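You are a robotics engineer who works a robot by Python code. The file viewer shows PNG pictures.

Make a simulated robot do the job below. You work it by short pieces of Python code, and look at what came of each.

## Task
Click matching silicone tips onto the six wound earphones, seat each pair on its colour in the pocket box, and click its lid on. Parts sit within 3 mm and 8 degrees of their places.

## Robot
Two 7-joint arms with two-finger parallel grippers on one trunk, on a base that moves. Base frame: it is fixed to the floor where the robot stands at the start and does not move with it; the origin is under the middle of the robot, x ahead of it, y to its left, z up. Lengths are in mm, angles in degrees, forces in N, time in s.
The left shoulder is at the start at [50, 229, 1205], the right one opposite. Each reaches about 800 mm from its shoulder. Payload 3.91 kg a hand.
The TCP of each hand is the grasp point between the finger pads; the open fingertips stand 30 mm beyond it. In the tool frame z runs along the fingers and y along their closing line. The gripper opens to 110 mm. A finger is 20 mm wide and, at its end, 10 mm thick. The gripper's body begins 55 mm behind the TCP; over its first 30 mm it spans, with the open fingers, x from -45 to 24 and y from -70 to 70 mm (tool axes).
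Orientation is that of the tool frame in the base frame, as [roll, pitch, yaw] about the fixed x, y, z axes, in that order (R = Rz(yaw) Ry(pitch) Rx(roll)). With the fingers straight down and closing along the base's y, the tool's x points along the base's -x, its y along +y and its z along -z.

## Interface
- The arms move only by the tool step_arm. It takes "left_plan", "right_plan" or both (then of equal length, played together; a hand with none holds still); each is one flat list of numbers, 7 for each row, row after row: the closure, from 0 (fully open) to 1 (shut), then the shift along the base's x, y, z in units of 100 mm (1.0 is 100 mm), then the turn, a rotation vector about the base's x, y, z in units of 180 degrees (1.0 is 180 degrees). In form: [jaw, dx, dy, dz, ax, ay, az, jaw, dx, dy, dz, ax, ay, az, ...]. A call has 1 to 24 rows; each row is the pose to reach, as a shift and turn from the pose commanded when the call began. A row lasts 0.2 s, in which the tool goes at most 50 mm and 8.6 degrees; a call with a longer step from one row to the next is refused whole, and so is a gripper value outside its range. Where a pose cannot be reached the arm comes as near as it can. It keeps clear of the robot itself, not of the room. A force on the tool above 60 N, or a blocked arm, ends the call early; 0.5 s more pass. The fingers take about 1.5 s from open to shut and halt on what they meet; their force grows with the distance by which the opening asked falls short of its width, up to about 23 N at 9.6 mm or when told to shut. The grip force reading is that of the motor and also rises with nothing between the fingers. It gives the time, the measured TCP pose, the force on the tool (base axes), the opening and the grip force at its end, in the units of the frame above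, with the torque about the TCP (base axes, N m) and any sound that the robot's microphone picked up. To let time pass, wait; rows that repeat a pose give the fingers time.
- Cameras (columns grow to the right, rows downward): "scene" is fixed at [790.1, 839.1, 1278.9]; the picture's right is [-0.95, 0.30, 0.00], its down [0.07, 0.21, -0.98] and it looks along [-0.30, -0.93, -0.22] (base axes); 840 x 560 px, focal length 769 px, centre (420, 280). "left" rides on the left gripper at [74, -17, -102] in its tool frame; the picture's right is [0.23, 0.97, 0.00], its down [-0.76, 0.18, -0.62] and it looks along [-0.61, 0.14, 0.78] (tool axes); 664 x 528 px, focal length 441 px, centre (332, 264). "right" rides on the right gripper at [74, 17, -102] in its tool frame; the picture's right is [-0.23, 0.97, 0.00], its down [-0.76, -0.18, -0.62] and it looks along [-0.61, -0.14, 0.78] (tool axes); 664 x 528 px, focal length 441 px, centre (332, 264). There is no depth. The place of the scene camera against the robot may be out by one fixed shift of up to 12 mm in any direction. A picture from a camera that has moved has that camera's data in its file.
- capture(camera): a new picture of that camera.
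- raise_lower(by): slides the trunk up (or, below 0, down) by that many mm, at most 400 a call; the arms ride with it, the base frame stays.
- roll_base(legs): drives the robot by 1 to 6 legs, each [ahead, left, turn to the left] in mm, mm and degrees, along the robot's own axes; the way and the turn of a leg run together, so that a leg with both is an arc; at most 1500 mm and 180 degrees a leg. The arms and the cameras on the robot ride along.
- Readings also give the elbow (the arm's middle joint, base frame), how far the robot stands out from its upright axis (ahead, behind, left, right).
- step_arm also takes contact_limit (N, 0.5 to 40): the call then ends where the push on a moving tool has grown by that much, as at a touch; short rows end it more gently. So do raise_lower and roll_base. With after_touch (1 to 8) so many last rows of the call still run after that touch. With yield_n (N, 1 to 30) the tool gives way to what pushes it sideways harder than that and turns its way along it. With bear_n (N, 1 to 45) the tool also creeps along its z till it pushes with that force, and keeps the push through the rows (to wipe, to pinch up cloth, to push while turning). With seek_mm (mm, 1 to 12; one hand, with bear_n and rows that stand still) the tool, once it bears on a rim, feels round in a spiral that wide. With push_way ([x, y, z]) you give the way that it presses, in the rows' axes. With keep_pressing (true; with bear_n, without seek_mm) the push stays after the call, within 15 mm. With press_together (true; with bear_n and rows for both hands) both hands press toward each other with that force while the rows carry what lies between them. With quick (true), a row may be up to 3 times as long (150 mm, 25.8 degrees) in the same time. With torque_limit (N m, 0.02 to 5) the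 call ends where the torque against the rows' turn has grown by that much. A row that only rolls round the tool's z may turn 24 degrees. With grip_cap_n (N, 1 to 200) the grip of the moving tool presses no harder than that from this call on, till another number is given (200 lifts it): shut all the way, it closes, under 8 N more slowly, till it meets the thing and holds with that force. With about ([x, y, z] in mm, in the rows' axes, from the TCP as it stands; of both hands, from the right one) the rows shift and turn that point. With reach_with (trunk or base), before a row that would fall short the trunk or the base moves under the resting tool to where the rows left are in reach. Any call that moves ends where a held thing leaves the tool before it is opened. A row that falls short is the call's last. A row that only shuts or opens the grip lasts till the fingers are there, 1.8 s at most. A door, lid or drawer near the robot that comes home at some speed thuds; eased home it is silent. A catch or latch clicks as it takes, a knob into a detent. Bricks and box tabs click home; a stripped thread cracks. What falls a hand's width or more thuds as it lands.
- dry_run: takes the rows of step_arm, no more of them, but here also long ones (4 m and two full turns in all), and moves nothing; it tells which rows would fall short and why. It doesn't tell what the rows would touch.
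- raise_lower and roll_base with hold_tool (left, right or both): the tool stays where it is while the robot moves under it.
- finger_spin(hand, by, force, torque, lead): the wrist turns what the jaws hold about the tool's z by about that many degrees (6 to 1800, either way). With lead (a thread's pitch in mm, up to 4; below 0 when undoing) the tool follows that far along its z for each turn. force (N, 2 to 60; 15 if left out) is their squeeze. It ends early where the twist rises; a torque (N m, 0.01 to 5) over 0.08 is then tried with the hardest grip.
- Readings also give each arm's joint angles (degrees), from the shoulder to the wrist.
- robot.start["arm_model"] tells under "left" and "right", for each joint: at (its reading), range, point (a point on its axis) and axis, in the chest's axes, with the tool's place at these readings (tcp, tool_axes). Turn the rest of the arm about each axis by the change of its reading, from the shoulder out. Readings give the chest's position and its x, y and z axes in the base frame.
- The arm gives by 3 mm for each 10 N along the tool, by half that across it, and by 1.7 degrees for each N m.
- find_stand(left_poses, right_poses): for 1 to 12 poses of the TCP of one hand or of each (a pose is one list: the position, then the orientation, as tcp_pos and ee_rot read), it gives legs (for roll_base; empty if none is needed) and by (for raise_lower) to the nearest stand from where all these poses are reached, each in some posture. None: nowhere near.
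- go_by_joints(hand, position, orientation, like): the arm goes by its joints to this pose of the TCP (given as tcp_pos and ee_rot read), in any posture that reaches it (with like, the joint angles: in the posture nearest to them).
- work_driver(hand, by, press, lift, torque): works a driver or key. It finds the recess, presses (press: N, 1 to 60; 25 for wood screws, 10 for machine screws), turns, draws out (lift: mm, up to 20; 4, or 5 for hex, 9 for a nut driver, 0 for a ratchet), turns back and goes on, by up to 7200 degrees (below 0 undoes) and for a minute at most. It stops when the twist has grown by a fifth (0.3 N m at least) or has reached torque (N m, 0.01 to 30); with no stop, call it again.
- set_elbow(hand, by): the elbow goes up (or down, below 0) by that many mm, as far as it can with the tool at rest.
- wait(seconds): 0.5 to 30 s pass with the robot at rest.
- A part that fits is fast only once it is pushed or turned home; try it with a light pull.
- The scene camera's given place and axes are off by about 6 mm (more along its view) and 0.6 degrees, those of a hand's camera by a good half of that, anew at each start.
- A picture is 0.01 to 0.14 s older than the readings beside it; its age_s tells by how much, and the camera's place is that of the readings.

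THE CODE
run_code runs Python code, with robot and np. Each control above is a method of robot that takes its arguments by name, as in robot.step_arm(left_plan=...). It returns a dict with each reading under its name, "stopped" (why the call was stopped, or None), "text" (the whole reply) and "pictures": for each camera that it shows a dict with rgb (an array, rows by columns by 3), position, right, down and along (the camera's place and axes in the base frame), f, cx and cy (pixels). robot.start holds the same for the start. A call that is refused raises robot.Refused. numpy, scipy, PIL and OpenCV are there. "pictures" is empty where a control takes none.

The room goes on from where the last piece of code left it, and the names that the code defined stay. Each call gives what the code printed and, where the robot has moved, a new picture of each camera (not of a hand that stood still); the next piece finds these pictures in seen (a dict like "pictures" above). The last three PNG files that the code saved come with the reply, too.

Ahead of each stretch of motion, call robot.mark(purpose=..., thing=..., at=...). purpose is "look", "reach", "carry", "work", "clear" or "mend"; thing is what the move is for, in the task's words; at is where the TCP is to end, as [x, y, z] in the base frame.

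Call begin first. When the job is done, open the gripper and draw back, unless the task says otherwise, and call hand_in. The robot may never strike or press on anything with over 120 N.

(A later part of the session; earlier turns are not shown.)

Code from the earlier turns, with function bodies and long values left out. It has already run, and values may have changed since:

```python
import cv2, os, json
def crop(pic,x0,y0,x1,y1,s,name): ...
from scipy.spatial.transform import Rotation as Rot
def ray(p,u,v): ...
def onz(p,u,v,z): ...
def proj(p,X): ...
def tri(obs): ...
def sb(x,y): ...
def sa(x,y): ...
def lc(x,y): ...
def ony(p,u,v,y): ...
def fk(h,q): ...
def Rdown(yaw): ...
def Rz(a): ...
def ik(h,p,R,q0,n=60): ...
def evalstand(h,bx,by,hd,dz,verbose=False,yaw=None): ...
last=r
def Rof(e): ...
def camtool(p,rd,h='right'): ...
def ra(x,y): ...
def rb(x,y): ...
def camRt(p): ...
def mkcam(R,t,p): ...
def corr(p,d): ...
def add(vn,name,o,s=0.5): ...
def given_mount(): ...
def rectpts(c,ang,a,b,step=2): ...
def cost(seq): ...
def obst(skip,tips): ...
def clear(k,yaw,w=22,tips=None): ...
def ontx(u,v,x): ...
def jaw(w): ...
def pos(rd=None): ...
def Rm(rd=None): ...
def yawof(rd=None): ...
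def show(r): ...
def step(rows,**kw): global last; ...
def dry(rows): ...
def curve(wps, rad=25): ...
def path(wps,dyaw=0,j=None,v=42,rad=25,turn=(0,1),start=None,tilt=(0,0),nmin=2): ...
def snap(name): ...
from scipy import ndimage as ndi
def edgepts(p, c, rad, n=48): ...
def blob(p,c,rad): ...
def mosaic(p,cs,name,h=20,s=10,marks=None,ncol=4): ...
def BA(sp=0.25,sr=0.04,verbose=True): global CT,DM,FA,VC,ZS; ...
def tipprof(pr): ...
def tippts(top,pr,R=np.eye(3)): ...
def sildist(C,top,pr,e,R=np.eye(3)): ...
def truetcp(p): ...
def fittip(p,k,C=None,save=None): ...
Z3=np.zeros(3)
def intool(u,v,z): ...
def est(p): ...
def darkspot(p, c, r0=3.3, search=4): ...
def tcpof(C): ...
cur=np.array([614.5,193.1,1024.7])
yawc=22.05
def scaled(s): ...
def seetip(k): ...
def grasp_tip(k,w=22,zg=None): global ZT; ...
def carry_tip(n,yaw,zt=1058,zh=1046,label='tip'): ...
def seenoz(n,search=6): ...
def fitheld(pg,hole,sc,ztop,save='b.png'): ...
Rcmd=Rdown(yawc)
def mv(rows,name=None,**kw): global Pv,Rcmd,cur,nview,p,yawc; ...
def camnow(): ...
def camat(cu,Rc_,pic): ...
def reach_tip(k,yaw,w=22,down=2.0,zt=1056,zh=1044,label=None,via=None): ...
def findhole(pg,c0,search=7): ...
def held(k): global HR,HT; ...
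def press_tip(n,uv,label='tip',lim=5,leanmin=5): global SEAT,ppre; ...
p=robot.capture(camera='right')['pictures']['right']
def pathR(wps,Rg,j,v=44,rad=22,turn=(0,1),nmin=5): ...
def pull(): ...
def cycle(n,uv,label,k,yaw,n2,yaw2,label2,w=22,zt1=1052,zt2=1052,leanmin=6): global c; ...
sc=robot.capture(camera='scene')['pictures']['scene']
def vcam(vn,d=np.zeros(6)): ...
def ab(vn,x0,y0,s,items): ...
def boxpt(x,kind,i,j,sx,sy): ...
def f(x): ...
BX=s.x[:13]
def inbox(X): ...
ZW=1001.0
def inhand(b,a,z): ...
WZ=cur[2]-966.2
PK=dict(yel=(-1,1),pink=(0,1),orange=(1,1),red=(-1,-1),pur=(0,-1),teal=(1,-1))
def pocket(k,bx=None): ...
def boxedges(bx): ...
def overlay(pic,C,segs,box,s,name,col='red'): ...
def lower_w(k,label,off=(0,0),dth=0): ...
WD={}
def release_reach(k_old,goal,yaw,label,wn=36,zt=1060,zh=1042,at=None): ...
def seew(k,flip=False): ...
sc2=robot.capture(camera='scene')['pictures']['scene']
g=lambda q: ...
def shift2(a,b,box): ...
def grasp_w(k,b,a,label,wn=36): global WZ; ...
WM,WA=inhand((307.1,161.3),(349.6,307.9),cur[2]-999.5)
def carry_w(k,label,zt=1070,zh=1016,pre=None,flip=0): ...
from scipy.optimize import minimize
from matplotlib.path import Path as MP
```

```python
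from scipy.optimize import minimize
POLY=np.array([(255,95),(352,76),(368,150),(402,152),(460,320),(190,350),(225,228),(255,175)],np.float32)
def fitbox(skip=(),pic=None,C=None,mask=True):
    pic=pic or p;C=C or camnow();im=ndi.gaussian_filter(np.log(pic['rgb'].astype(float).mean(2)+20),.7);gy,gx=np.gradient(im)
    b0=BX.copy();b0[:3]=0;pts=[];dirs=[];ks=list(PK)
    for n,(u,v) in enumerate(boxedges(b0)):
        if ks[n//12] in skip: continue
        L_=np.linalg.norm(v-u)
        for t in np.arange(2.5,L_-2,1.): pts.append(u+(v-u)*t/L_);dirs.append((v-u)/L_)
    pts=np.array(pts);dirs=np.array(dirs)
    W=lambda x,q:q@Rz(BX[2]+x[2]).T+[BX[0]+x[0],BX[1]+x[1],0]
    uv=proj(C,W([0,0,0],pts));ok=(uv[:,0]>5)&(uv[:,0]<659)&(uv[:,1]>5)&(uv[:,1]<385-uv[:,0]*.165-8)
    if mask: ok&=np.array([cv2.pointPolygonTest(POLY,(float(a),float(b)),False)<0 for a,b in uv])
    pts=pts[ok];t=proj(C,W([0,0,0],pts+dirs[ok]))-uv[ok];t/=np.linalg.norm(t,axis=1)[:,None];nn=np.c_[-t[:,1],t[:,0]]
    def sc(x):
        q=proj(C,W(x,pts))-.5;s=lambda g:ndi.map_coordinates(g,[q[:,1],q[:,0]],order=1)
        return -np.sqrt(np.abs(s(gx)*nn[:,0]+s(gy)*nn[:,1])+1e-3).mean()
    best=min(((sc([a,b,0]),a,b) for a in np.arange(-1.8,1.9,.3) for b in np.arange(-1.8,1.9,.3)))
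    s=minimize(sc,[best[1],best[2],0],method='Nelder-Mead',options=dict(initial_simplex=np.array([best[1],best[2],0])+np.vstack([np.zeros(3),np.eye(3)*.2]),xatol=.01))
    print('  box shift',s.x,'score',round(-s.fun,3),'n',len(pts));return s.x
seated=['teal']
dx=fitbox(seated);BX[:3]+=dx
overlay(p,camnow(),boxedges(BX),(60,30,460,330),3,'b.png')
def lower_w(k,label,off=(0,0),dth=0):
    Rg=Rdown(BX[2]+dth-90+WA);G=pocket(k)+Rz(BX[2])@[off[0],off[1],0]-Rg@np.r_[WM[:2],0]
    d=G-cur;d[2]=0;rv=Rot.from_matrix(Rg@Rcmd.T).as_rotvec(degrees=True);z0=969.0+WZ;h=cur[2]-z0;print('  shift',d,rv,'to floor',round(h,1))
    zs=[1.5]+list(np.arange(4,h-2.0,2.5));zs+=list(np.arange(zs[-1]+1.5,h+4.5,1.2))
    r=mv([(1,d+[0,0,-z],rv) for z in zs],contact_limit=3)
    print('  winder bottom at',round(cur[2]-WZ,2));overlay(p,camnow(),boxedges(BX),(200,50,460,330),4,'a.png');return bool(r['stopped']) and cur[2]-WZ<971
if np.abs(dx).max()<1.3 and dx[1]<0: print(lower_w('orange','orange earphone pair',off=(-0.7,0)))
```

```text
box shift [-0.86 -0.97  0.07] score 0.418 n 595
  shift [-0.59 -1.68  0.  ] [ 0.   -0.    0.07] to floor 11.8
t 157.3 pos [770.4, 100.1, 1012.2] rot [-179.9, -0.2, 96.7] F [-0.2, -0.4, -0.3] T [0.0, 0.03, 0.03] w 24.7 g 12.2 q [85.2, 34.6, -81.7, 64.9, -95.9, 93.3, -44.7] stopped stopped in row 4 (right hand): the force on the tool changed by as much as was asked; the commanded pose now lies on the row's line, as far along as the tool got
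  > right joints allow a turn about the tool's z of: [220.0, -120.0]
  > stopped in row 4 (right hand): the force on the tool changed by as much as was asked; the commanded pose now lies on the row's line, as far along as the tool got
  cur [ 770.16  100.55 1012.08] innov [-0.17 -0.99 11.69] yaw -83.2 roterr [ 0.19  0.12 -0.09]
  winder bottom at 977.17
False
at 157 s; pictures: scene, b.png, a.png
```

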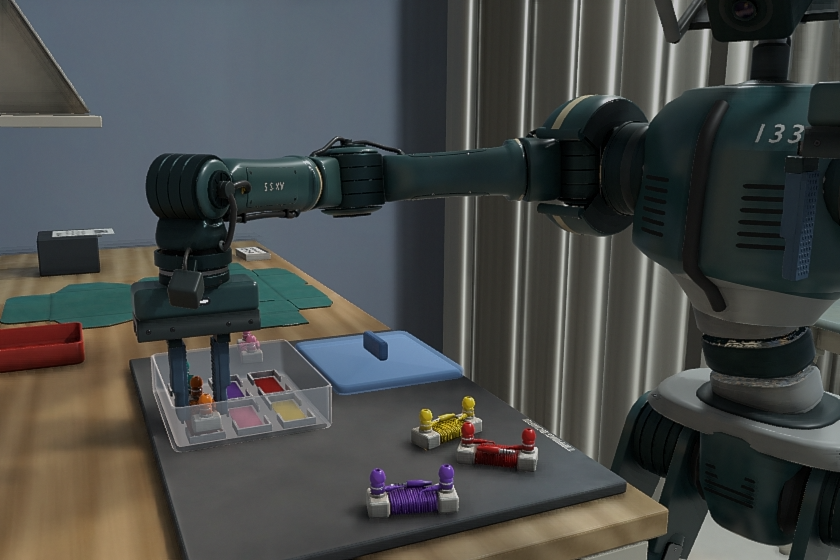

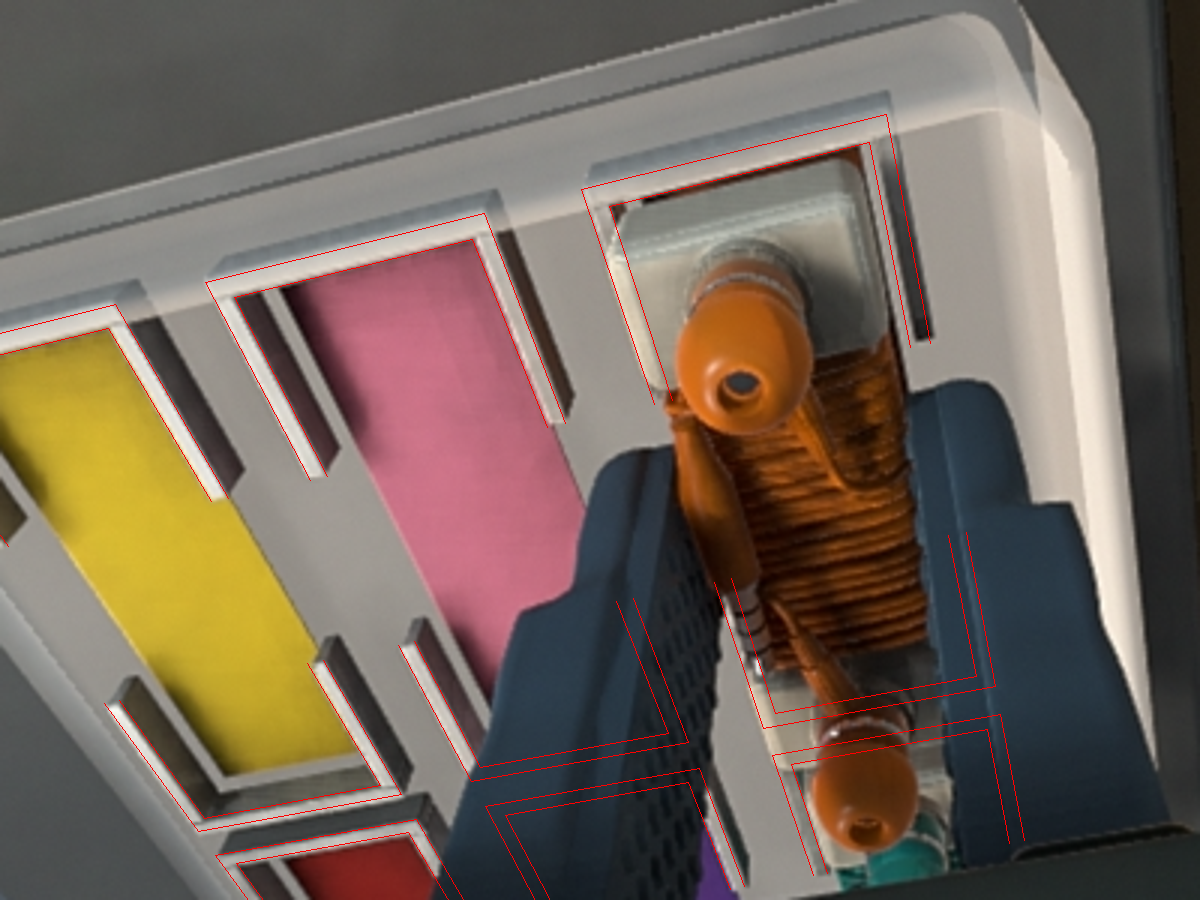

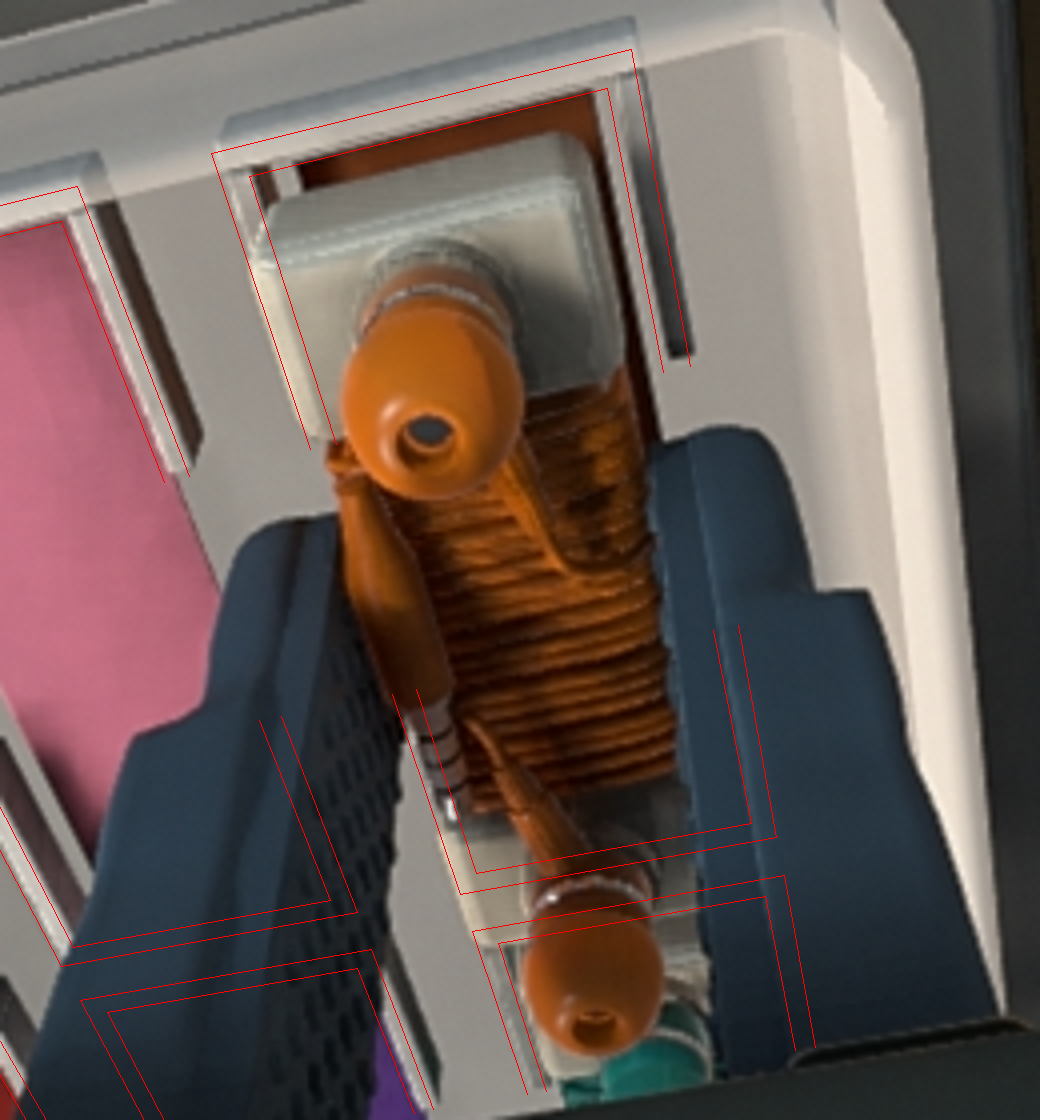

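```python
dx=fitbox(seated);B2=BX.copy();B2[:3]+=dx
C=camnow()
def inpk(X,k,bx): return (Rz(-bx[2])@(X-pocket(k,bx)))[:2]
print('winder centre in pocket',inpk(cur+Rcmd@np.r_[WM[:2],0],'orange',B2))
crop(p,250,55,380,160,10,'a.png');crop(p,290,220,390,330,10,'b.png')
zb=cur[2]-WZ
W=[cur+Rcmd@[WM[0]+sx*34.3,WM[1]+sy*13,WZ] for sx,sy in ((1,1),(1,-1),(-1,-1),(-1,1))]
overlay(p,C,boxedges(B2)+[(W[i],W[(i+1)%4]) for i in range(4)],(240,50,400,300),5,'c.png')
```

```text
box shift [0.58 0.38 0.05] score 0.465 n 612
winder centre in pocket [-1.5 -1.2]
at 157 s; pictures: a.png, b.png, c.png
```

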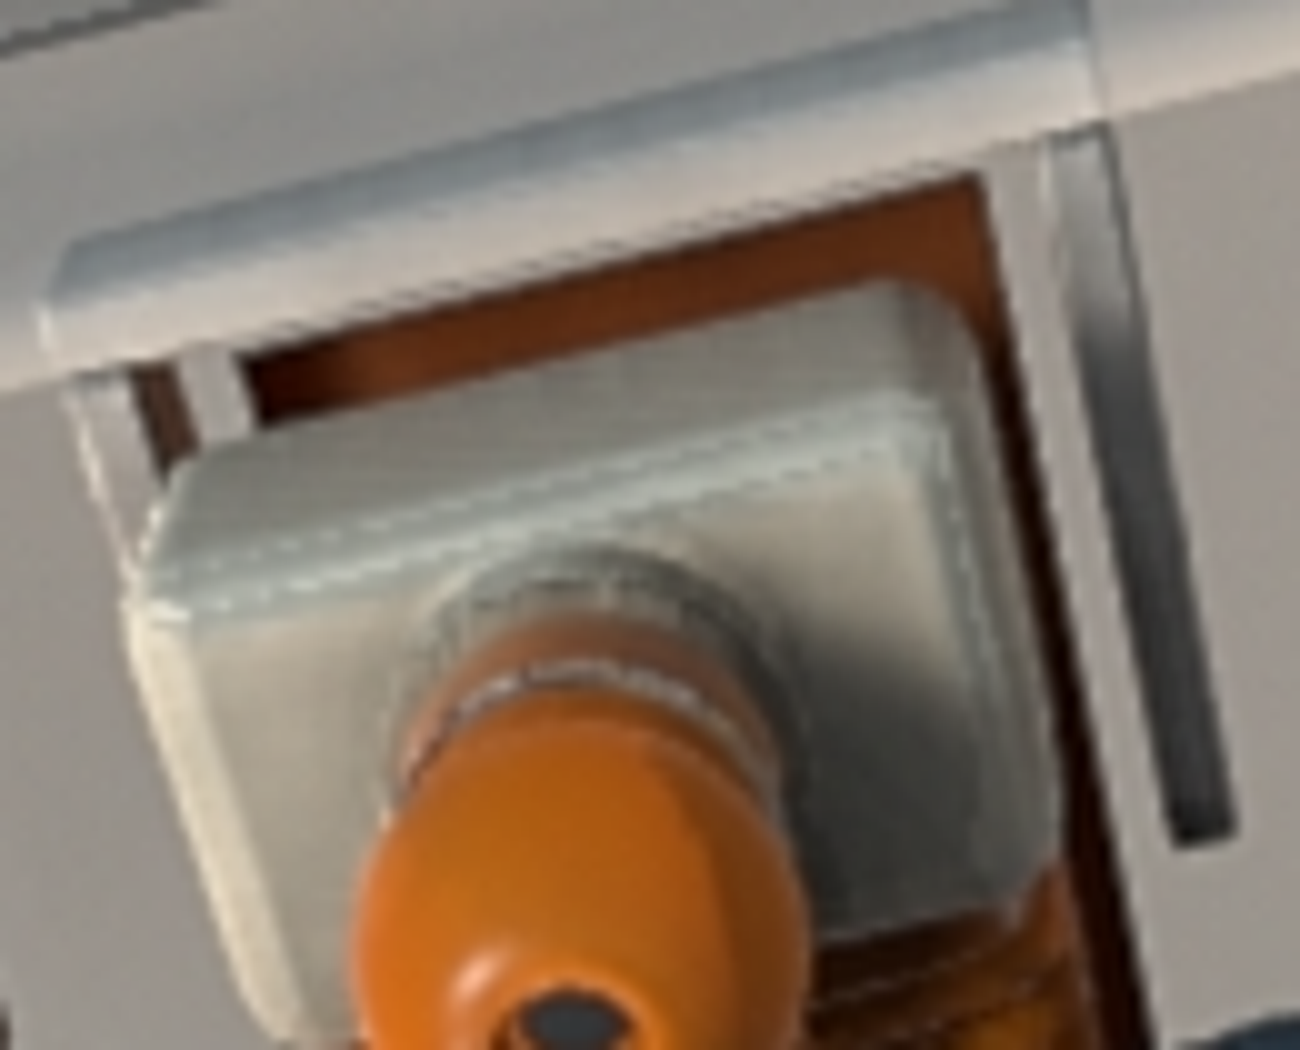

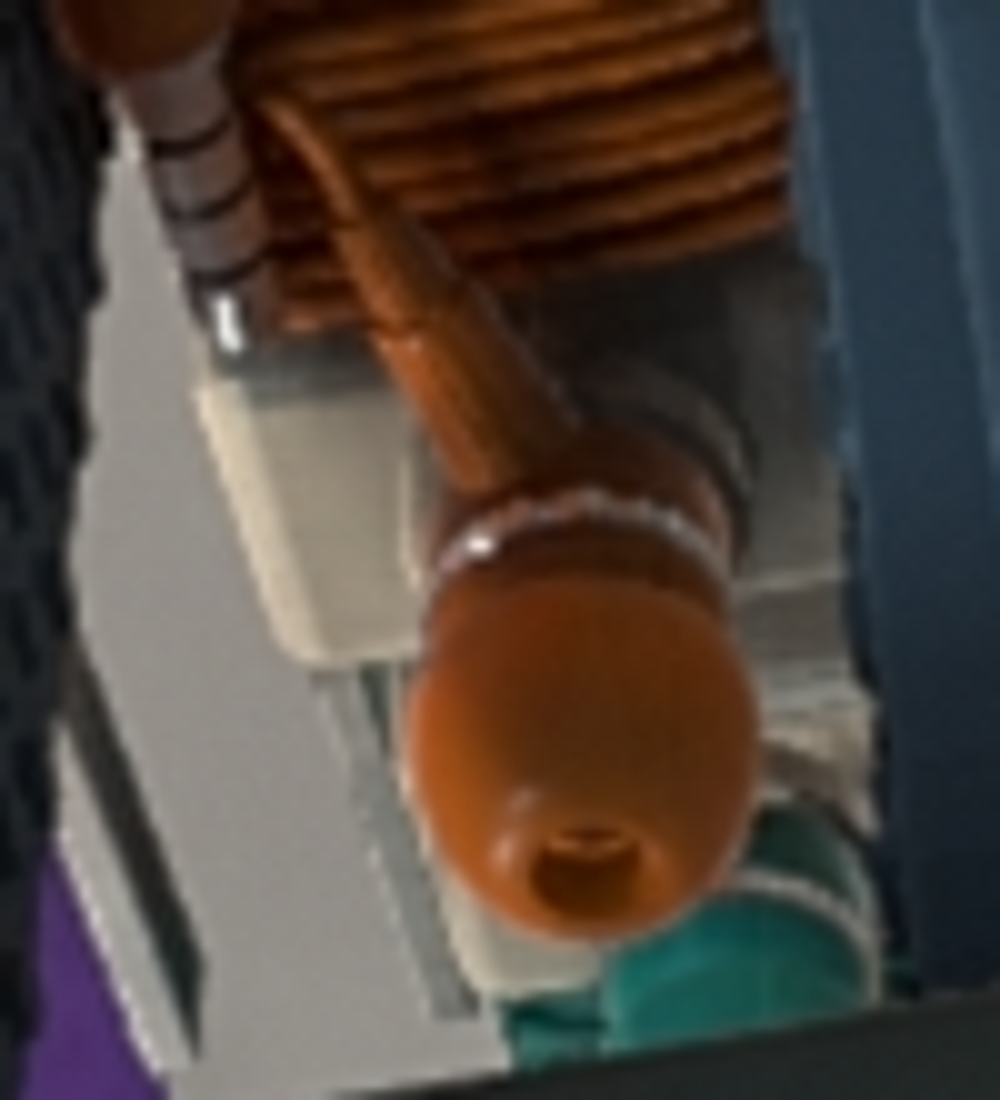

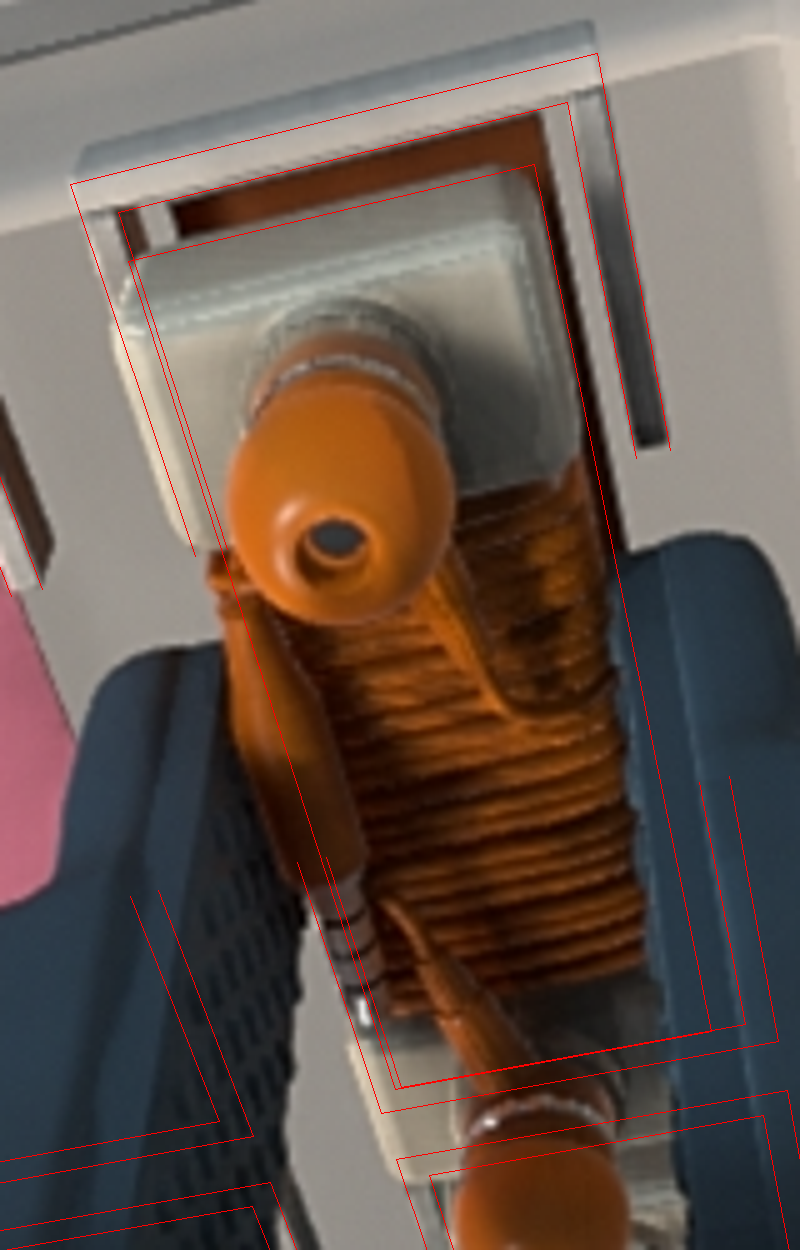

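```python
BX[:3]=B2[:3]
robot.mark(purpose='mend',thing='orange earphone pair caught on a pocket wall',at=[float(cur[0]+1),float(cur[1]+1),1004.])
d=Rz(BX[2])@[1.1,0.8,0]
r=mv([(1,d+[0,0,z],Z3) for z in (0.6,-0.8,-2.5,-4.5,-6.3,-7.6,-8.8,-10,-11.2,-12.4)],contact_limit=3)
print('winder bottom at',cur[2]-WZ);dx=fitbox(seated);B2=BX.copy();B2[:3]+=dx;print(inpk(cur+Rcmd@np.r_[WM[:2],0],'orange',B2))
overlay(p,camnow(),boxedges(B2),(200,50,460,330),4,'a.png')
```

```text
t 159.6 pos [770.2, 101.1, 1005.8] rot [-179.9, -0.2, 96.7] F [-0.4, -0.3, 0.1] T [0.04, -0.03, -0.01] w 24.7 g 11.9 q [84.6, 34.2, -81.9, 64.3, -96.2, 92.6, -45.0] stopped stopped in row 9 (right hand): the force on the tool changed by as much as was asked; the commanded pose now lies on the row's line, as far along as the tool got
  > right joints allow a turn about the tool's z of: [220.0, -120.0]
  > stopped in row 9 (right hand): the force on the tool changed by as much as was asked; the commanded pose now lies on the row's line, as far along as the tool got
  cur [ 770.63  101.53 1005.55] innov [-0.65  0.07  5.88] yaw -83.2 roterr [ 0.19  0.12 -0.09]
winder bottom at 970.6415090823233
  box shift [-0.79 -0.4  -0.  ] score 0.449 n 556
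[-0.08  0.03]
at 160 s; pictures: scene, right, a.png
```

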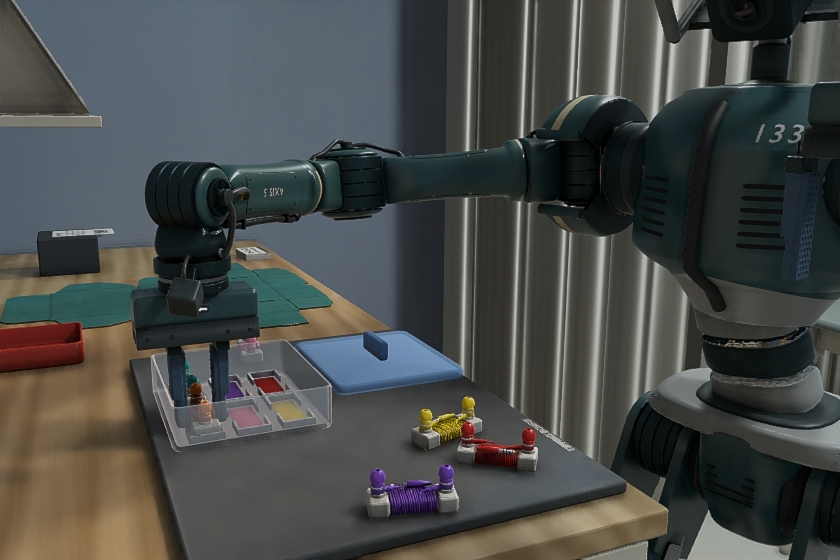

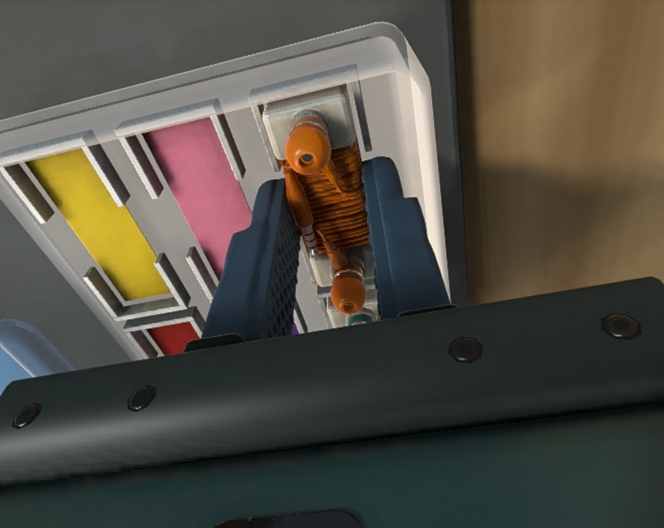

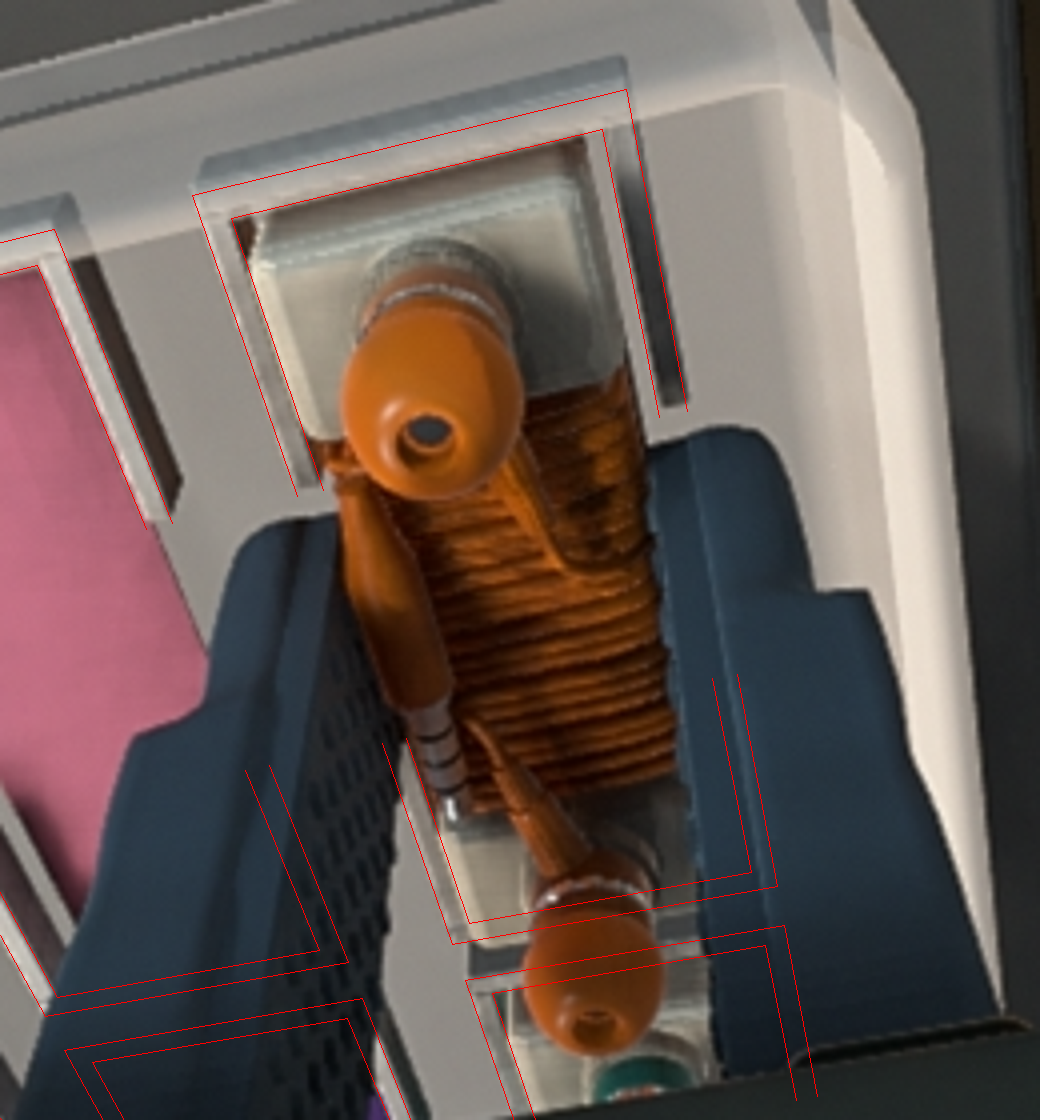

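```python
BX[:3]=B2[:3];seated.append('orange')
def release_reach(k_old,goal,yaw,label,wn=36,zt=1060,zh=1042,at=None,sink=0.6):
    i=PK[k_old][0];w0=last['right_gripper_width']+3.8;j0=jaw(w0);d0=Rz(BX[2])@[-0.7*i,0,-sink]
    robot.mark(purpose='clear',thing='seated pair',at=[float(cur[0]),float(cur[1]),1050.])
    mv([(j0,d0,Z3),(j0,d0,Z3)])
    robot.mark(purpose='reach',thing=label,at=at or [float(goal[0]),float(goal[1]),ZW])
    rows=pathR([[cur[0],cur[1],zt+4],[goal[0],goal[1],zt],[goal[0],goal[1],zh]],Rdown(yaw),j0,turn=(0.22,1),rad=16,v=32)
    out=[];free=False
    for j,q,a in rows:
        out.append((jaw(wn) if free else j0,q,a))
        if cur[2]+q[2]>1046: free=True
    out[-1]=(jaw(wn),)+out[-1][1:]
    tx=dry(out);print(len(out),tx,[np.round(np.r_[o[1],o[2][2]]).tolist() for o in out[:4]])
    if 'every row' not in tx: raise Exception('reach')
    mv(out)
release_reach('orange',WD['pink'][0],WD['pink'][1],'pink earphone pair');seew('pink')
sc3=robot.capture(camera='scene')['pictures']['scene'];print(shift2(sc2,sc3,(235,400,338,440)),shift2(sc2,sc3,(270,335,335,398)))
```

```text
t 160.3 pos [770.1, 102.5, 1004.3] rot [180.0, -0.2, 96.7] F [1.2, 0.3, 1.3] T [-0.04, -0.02, -0.02] w 28.5 g 0.8 q [84.5, 34.3, -81.9, 64.7, -96.2, 92.5, -44.7] stopped None
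  > right joints allow a turn about the tool's z of: [220.0, -120.0]
  cur [ 770.05  101.85 1004.59] innov [ 0.24  0.87 -0.7 ] yaw -83.2 roterr [ 0.2   0.02 -0.09]
12 every row is in reach [[0.0, 0.0, 12.0, -0.0], [0.0, 0.0, 37.0, -0.0], [-4.0, -14.0, 59.0, -0.0], [-13.0, -43.0, 59.0, -1.0]]
t 163.1 pos [702.0, -125.6, 1043.1] rot [179.8, -0.1, 89.9] F [0.7, 0.1, 0.4] T [-0.04, -0.01, -0.02] w 36.7 g 0.0 q [83.4, 75.0, -77.3, 95.1, -91.2, 96.3, -48.0] stopped None
  > right joints allow a turn about the tool's z of: [220.0, -120.0]
  cur [ 701.99 -125.34 1042.73] innov [-1.09 -0.18  1.06] yaw -90.2 roterr [ 0.1  -0.2   0.15]
  predicted holes [array([313.73, 104.18]), array([347.1, 234.3])]
(array([-1.36,  0.55], dtype=float32), 0.971) (array([-0.76,  0.18], dtype=float32), 0.895)
at 163 s; pictures: scene, right, a.png
```

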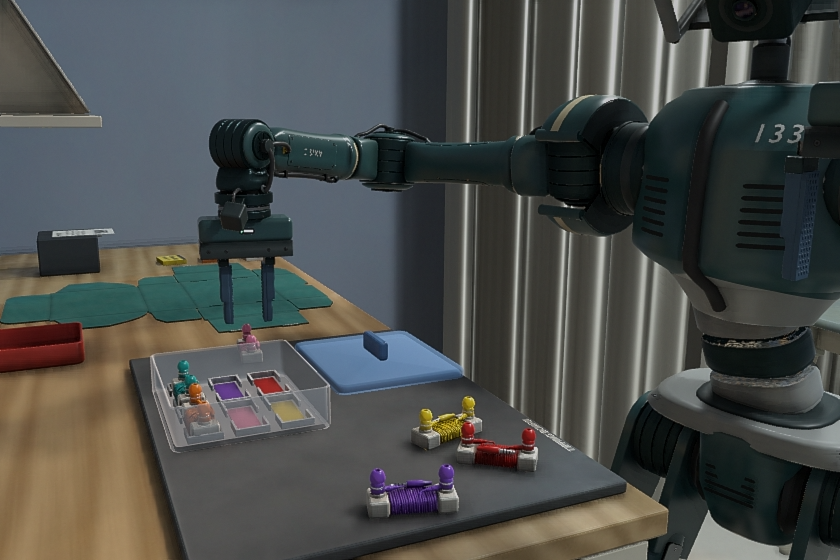

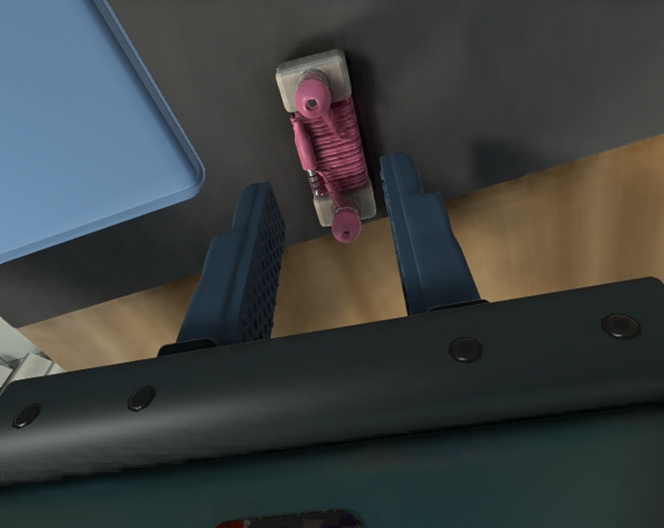

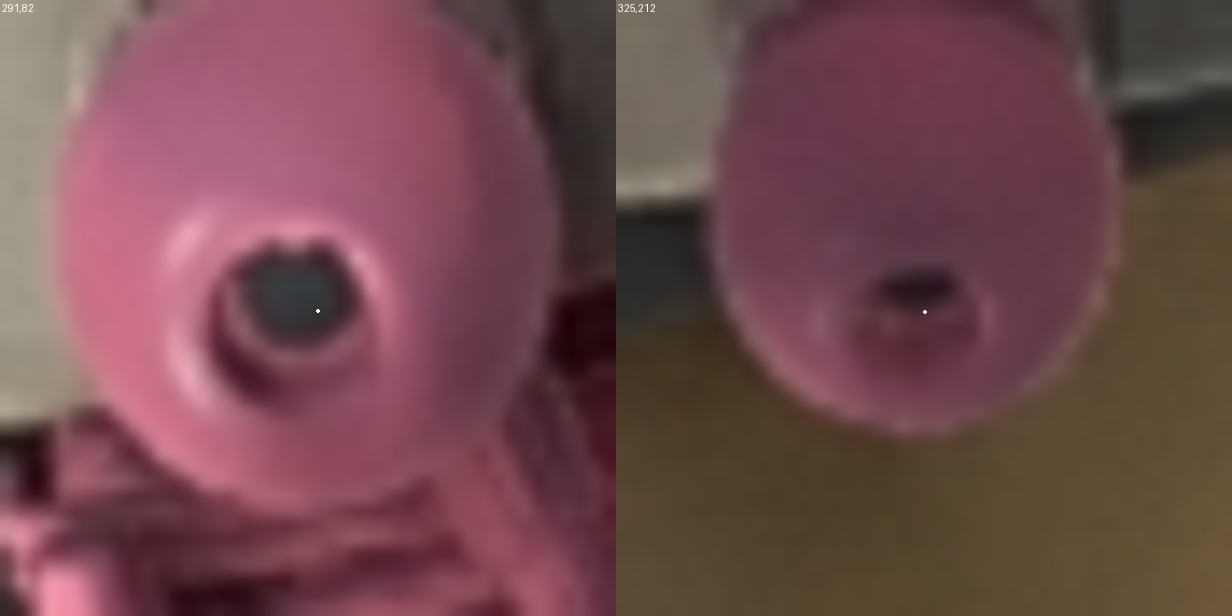

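```python
BX[:2]+=1.1*Rz(BX[2])[:2,0];BX[2]-=0.2
grasp_w('pink',(312.0,105.2),(346.6,235.2),'pink earphone pair')
WM=np.array([-0.6,0,0]);WA=0
carry_w('pink','pink earphone pair')
def hovercheck():
    global B2
    dx=fitbox(seated);B2=BX.copy();B2[:3]+=dx
    z=WZ-33.3;cs=[proj(CT,[s*27,0,z]) for s in (1,-1)];mosaic(p,cs,'b.png',h=26,s=10,marks=cs)
    overlay(p,camnow(),boxedges(B2),(130,0,530,330),3,'a.png')
hovercheck()
```

```text
winder [ 702.27 -125.51  999.5 ] -89.87213893963961 54.19870239512616
t 164.9 pos [703.2, -124.8, 1001.2] rot [179.9, -0.1, 89.9] F [0.3, -0.1, 0.3] T [-0.02, -0.01, 0.03] w 24.5 g 13.4 q [78.7, 74.9, -79.0, 94.8, -93.0, 90.2, -48.2] stopped None
  > right joints allow a turn about the tool's z of: [220.0, -120.0]
  cur [ 702.57 -125.38 1001.08] innov [0.66 0.29 0.18] yaw -89.9 roterr [ 0.1  -0.1  -0.23]
14 every row is in reach [[-6.0, -54.0, 1070.0], [-3.0, -25.0, 1070.0], [-0.0, -1.0, 1061.0], [0.0, -0.0, 1038.0], [0.0, -0.0, 1023.0], [0.0, -0.0, 1016.0]]
t 168.2 pos [730.0, 96.8, 1016.6] rot [-179.7, 0.0, 96.4] F [0.2, 0.2, -0.9] T [0.0, -0.01, -0.02] w 24.4 g 13.8 q [83.6, 40.1, -80.3, 78.7, -95.8, 94.6, -36.4] stopped None
  > right joints allow a turn about the tool's z of: [210.0, -130.0]
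  cur [ 728.99   96.66 1016.18] innov [0.82 0.29 0.27] yaw -83.3 roterr [-0.03  0.3  -0.28]
  box shift [-0.15  1.12 -0.26] score 0.414 n 243
at 168 s; pictures: scene, right, b.png, a.png
```

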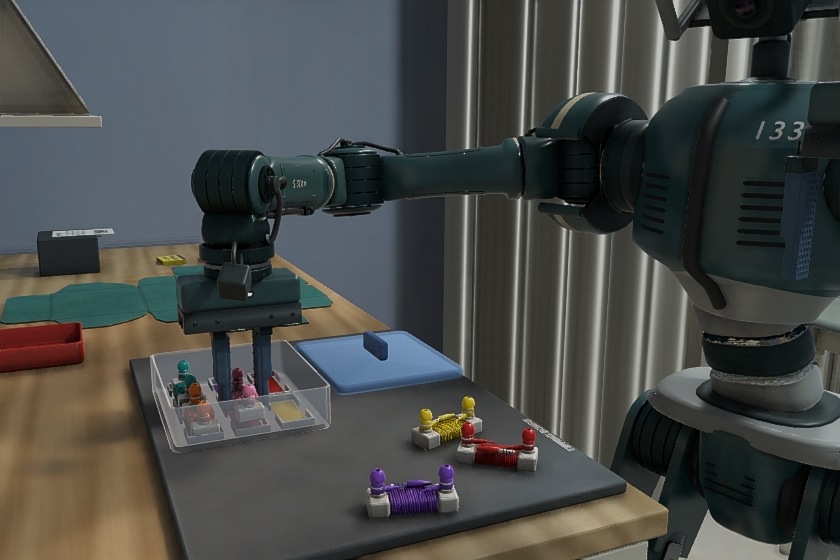

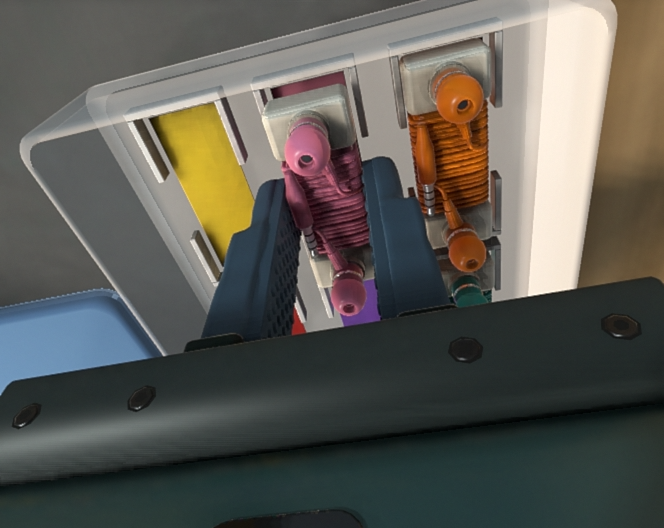

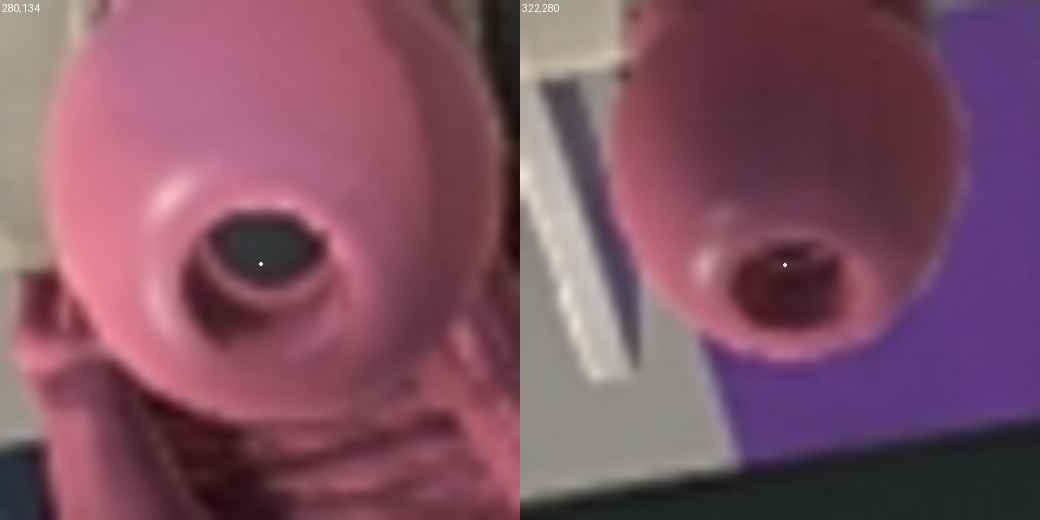

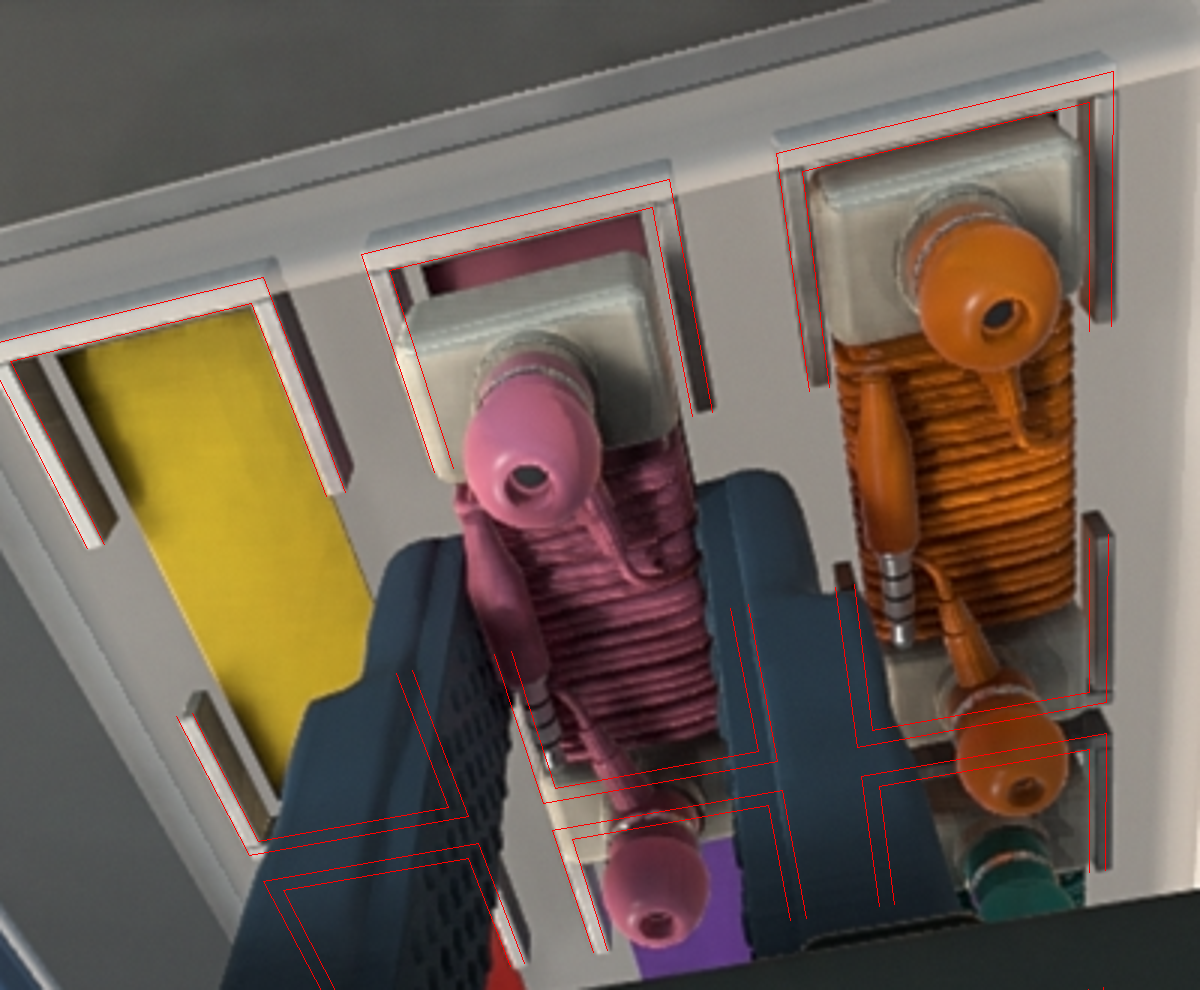

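```python
WM,WA=inhand((306.2,162.2),(348.8,308.6),WZ-33.3);BX[:3]=B2[:3]
ok=lower_w('pink','pink earphone pair');print(ok)
def endcheck(k):
    global B2
    dx=fitbox(seated);B2=BX.copy();B2[:3]+=dx;print('  in pocket',inpk(cur+Rcmd@np.r_[WM[:2],0],k,B2));overlay(p,camnow(),boxedges(B2),(200,50,460,330),3,'a.png')
endcheck('pink')
```

```text
in hand: mid [-0.75 -0.12] angle -0.01 span 54.49
  shift [-0.41  1.11  0.  ] [-0.    0.   -0.27] to floor 12.3
t 170.0 pos [728.8, 97.8, 1005.9] rot [-179.8, 0.0, 96.4] F [0.0, 0.1, 0.3] T [-0.04, 0.01, -0.02] w 24.4 g 13.3 q [82.6, 40.0, -80.6, 78.7, -96.4, 93.4, -36.3] stopped stopped in row 7 (right hand): the force on the tool changed by as much as was asked; the commanded pose now lies on the row's line, as far along as the tool got
  > right joints allow a turn about the tool's z of: [210.0, -130.0]
  > stopped in row 7 (right hand): the force on the tool changed by as much as was asked; the commanded pose now lies on the row's line, as far along as the tool got
  cur [ 728.74   98.05 1005.44] innov [0.28 0.36 5.77] yaw -83.6 roterr [-0.02  0.2  -0.02]
  winder bottom at 970.55
True
  box shift [ 0.16  0.34 -0.22] score 0.401 n 196
  in pocket [-0.16 -0.06]
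at 170 s; pictures: scene, right, a.png
```

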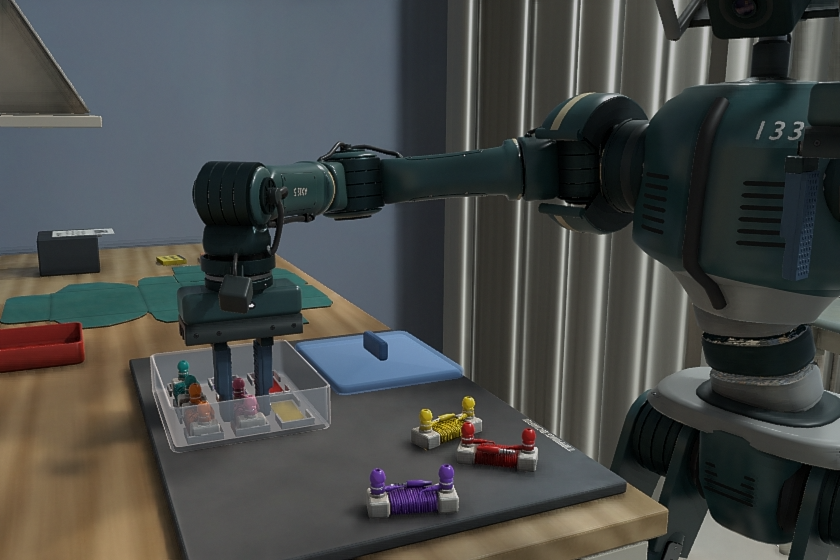

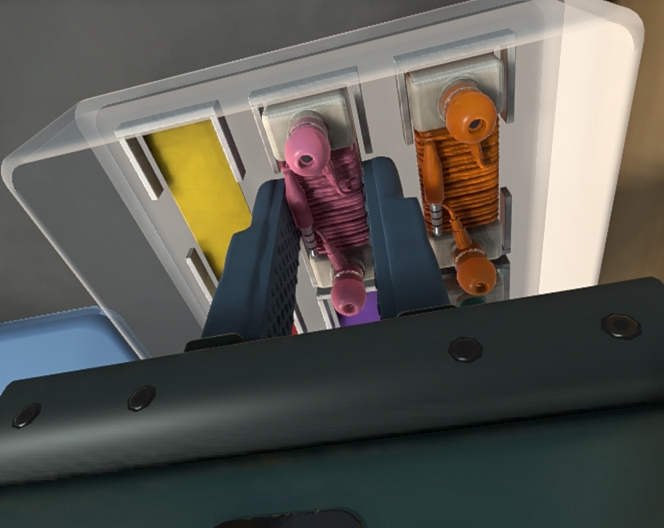

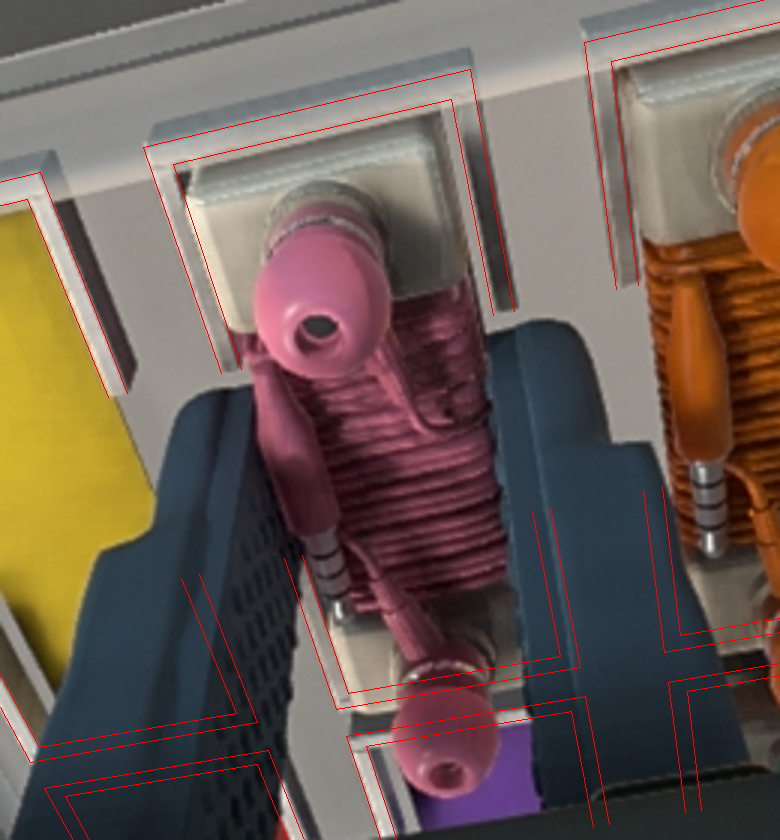

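```python
BX[:2]=B2[:2];seated.append('pink')
release_reach('pink',WD['pur'][0],WD['pur'][1],'purple earphone pair',sink=1.0);seew('pur')
```

```text
t 170.6 pos [729.4, 96.8, 1004.4] rot [-179.7, 0.0, 96.4] F [0.2, -0.1, 0.0] T [-0.04, -0.02, 0.01] w 28.3 g 0.1 q [82.4, 40.0, -80.6, 78.7, -96.4, 93.3, -36.3] stopped None
  > right joints allow a turn about the tool's z of: [210.0, -130.0]
  cur [ 728.99   97.95 1004.24] innov [ 0.67 -0.2  -0.38] yaw -83.6 roterr [-0.03  0.3  -0.02]
14 every row is in reach [[0.0, 0.0, 9.0, 0.0], [0.0, 0.0, 29.0, 0.0], [-1.0, 2.0, 54.0, 0.0], [-12.0, 24.0, 59.0, 4.0]]
t 173.7 pos [623.2, 308.4, 1041.0] rot [-179.8, 0.1, 170.5] F [0.7, -0.1, -0.1] T [-0.01, -0.01, -0.03] w 36.1 g 0.1 q [87.9, 8.7, -82.3, 68.7, -94.7, 96.3, -88.7] stopped None
  > right joints allow a turn about the tool's z of: [260.0, -80.0]
  cur [ 623.2   308.13 1041.55] innov [ 0.25 -0.66 -0.66] yaw -9.6 roterr [-0.21 -0.07  0.08]
  predicted holes [array([312.56, 105.29]), array([346.33, 235.89])]
at 174 s; pictures: scene, right, a.png
```

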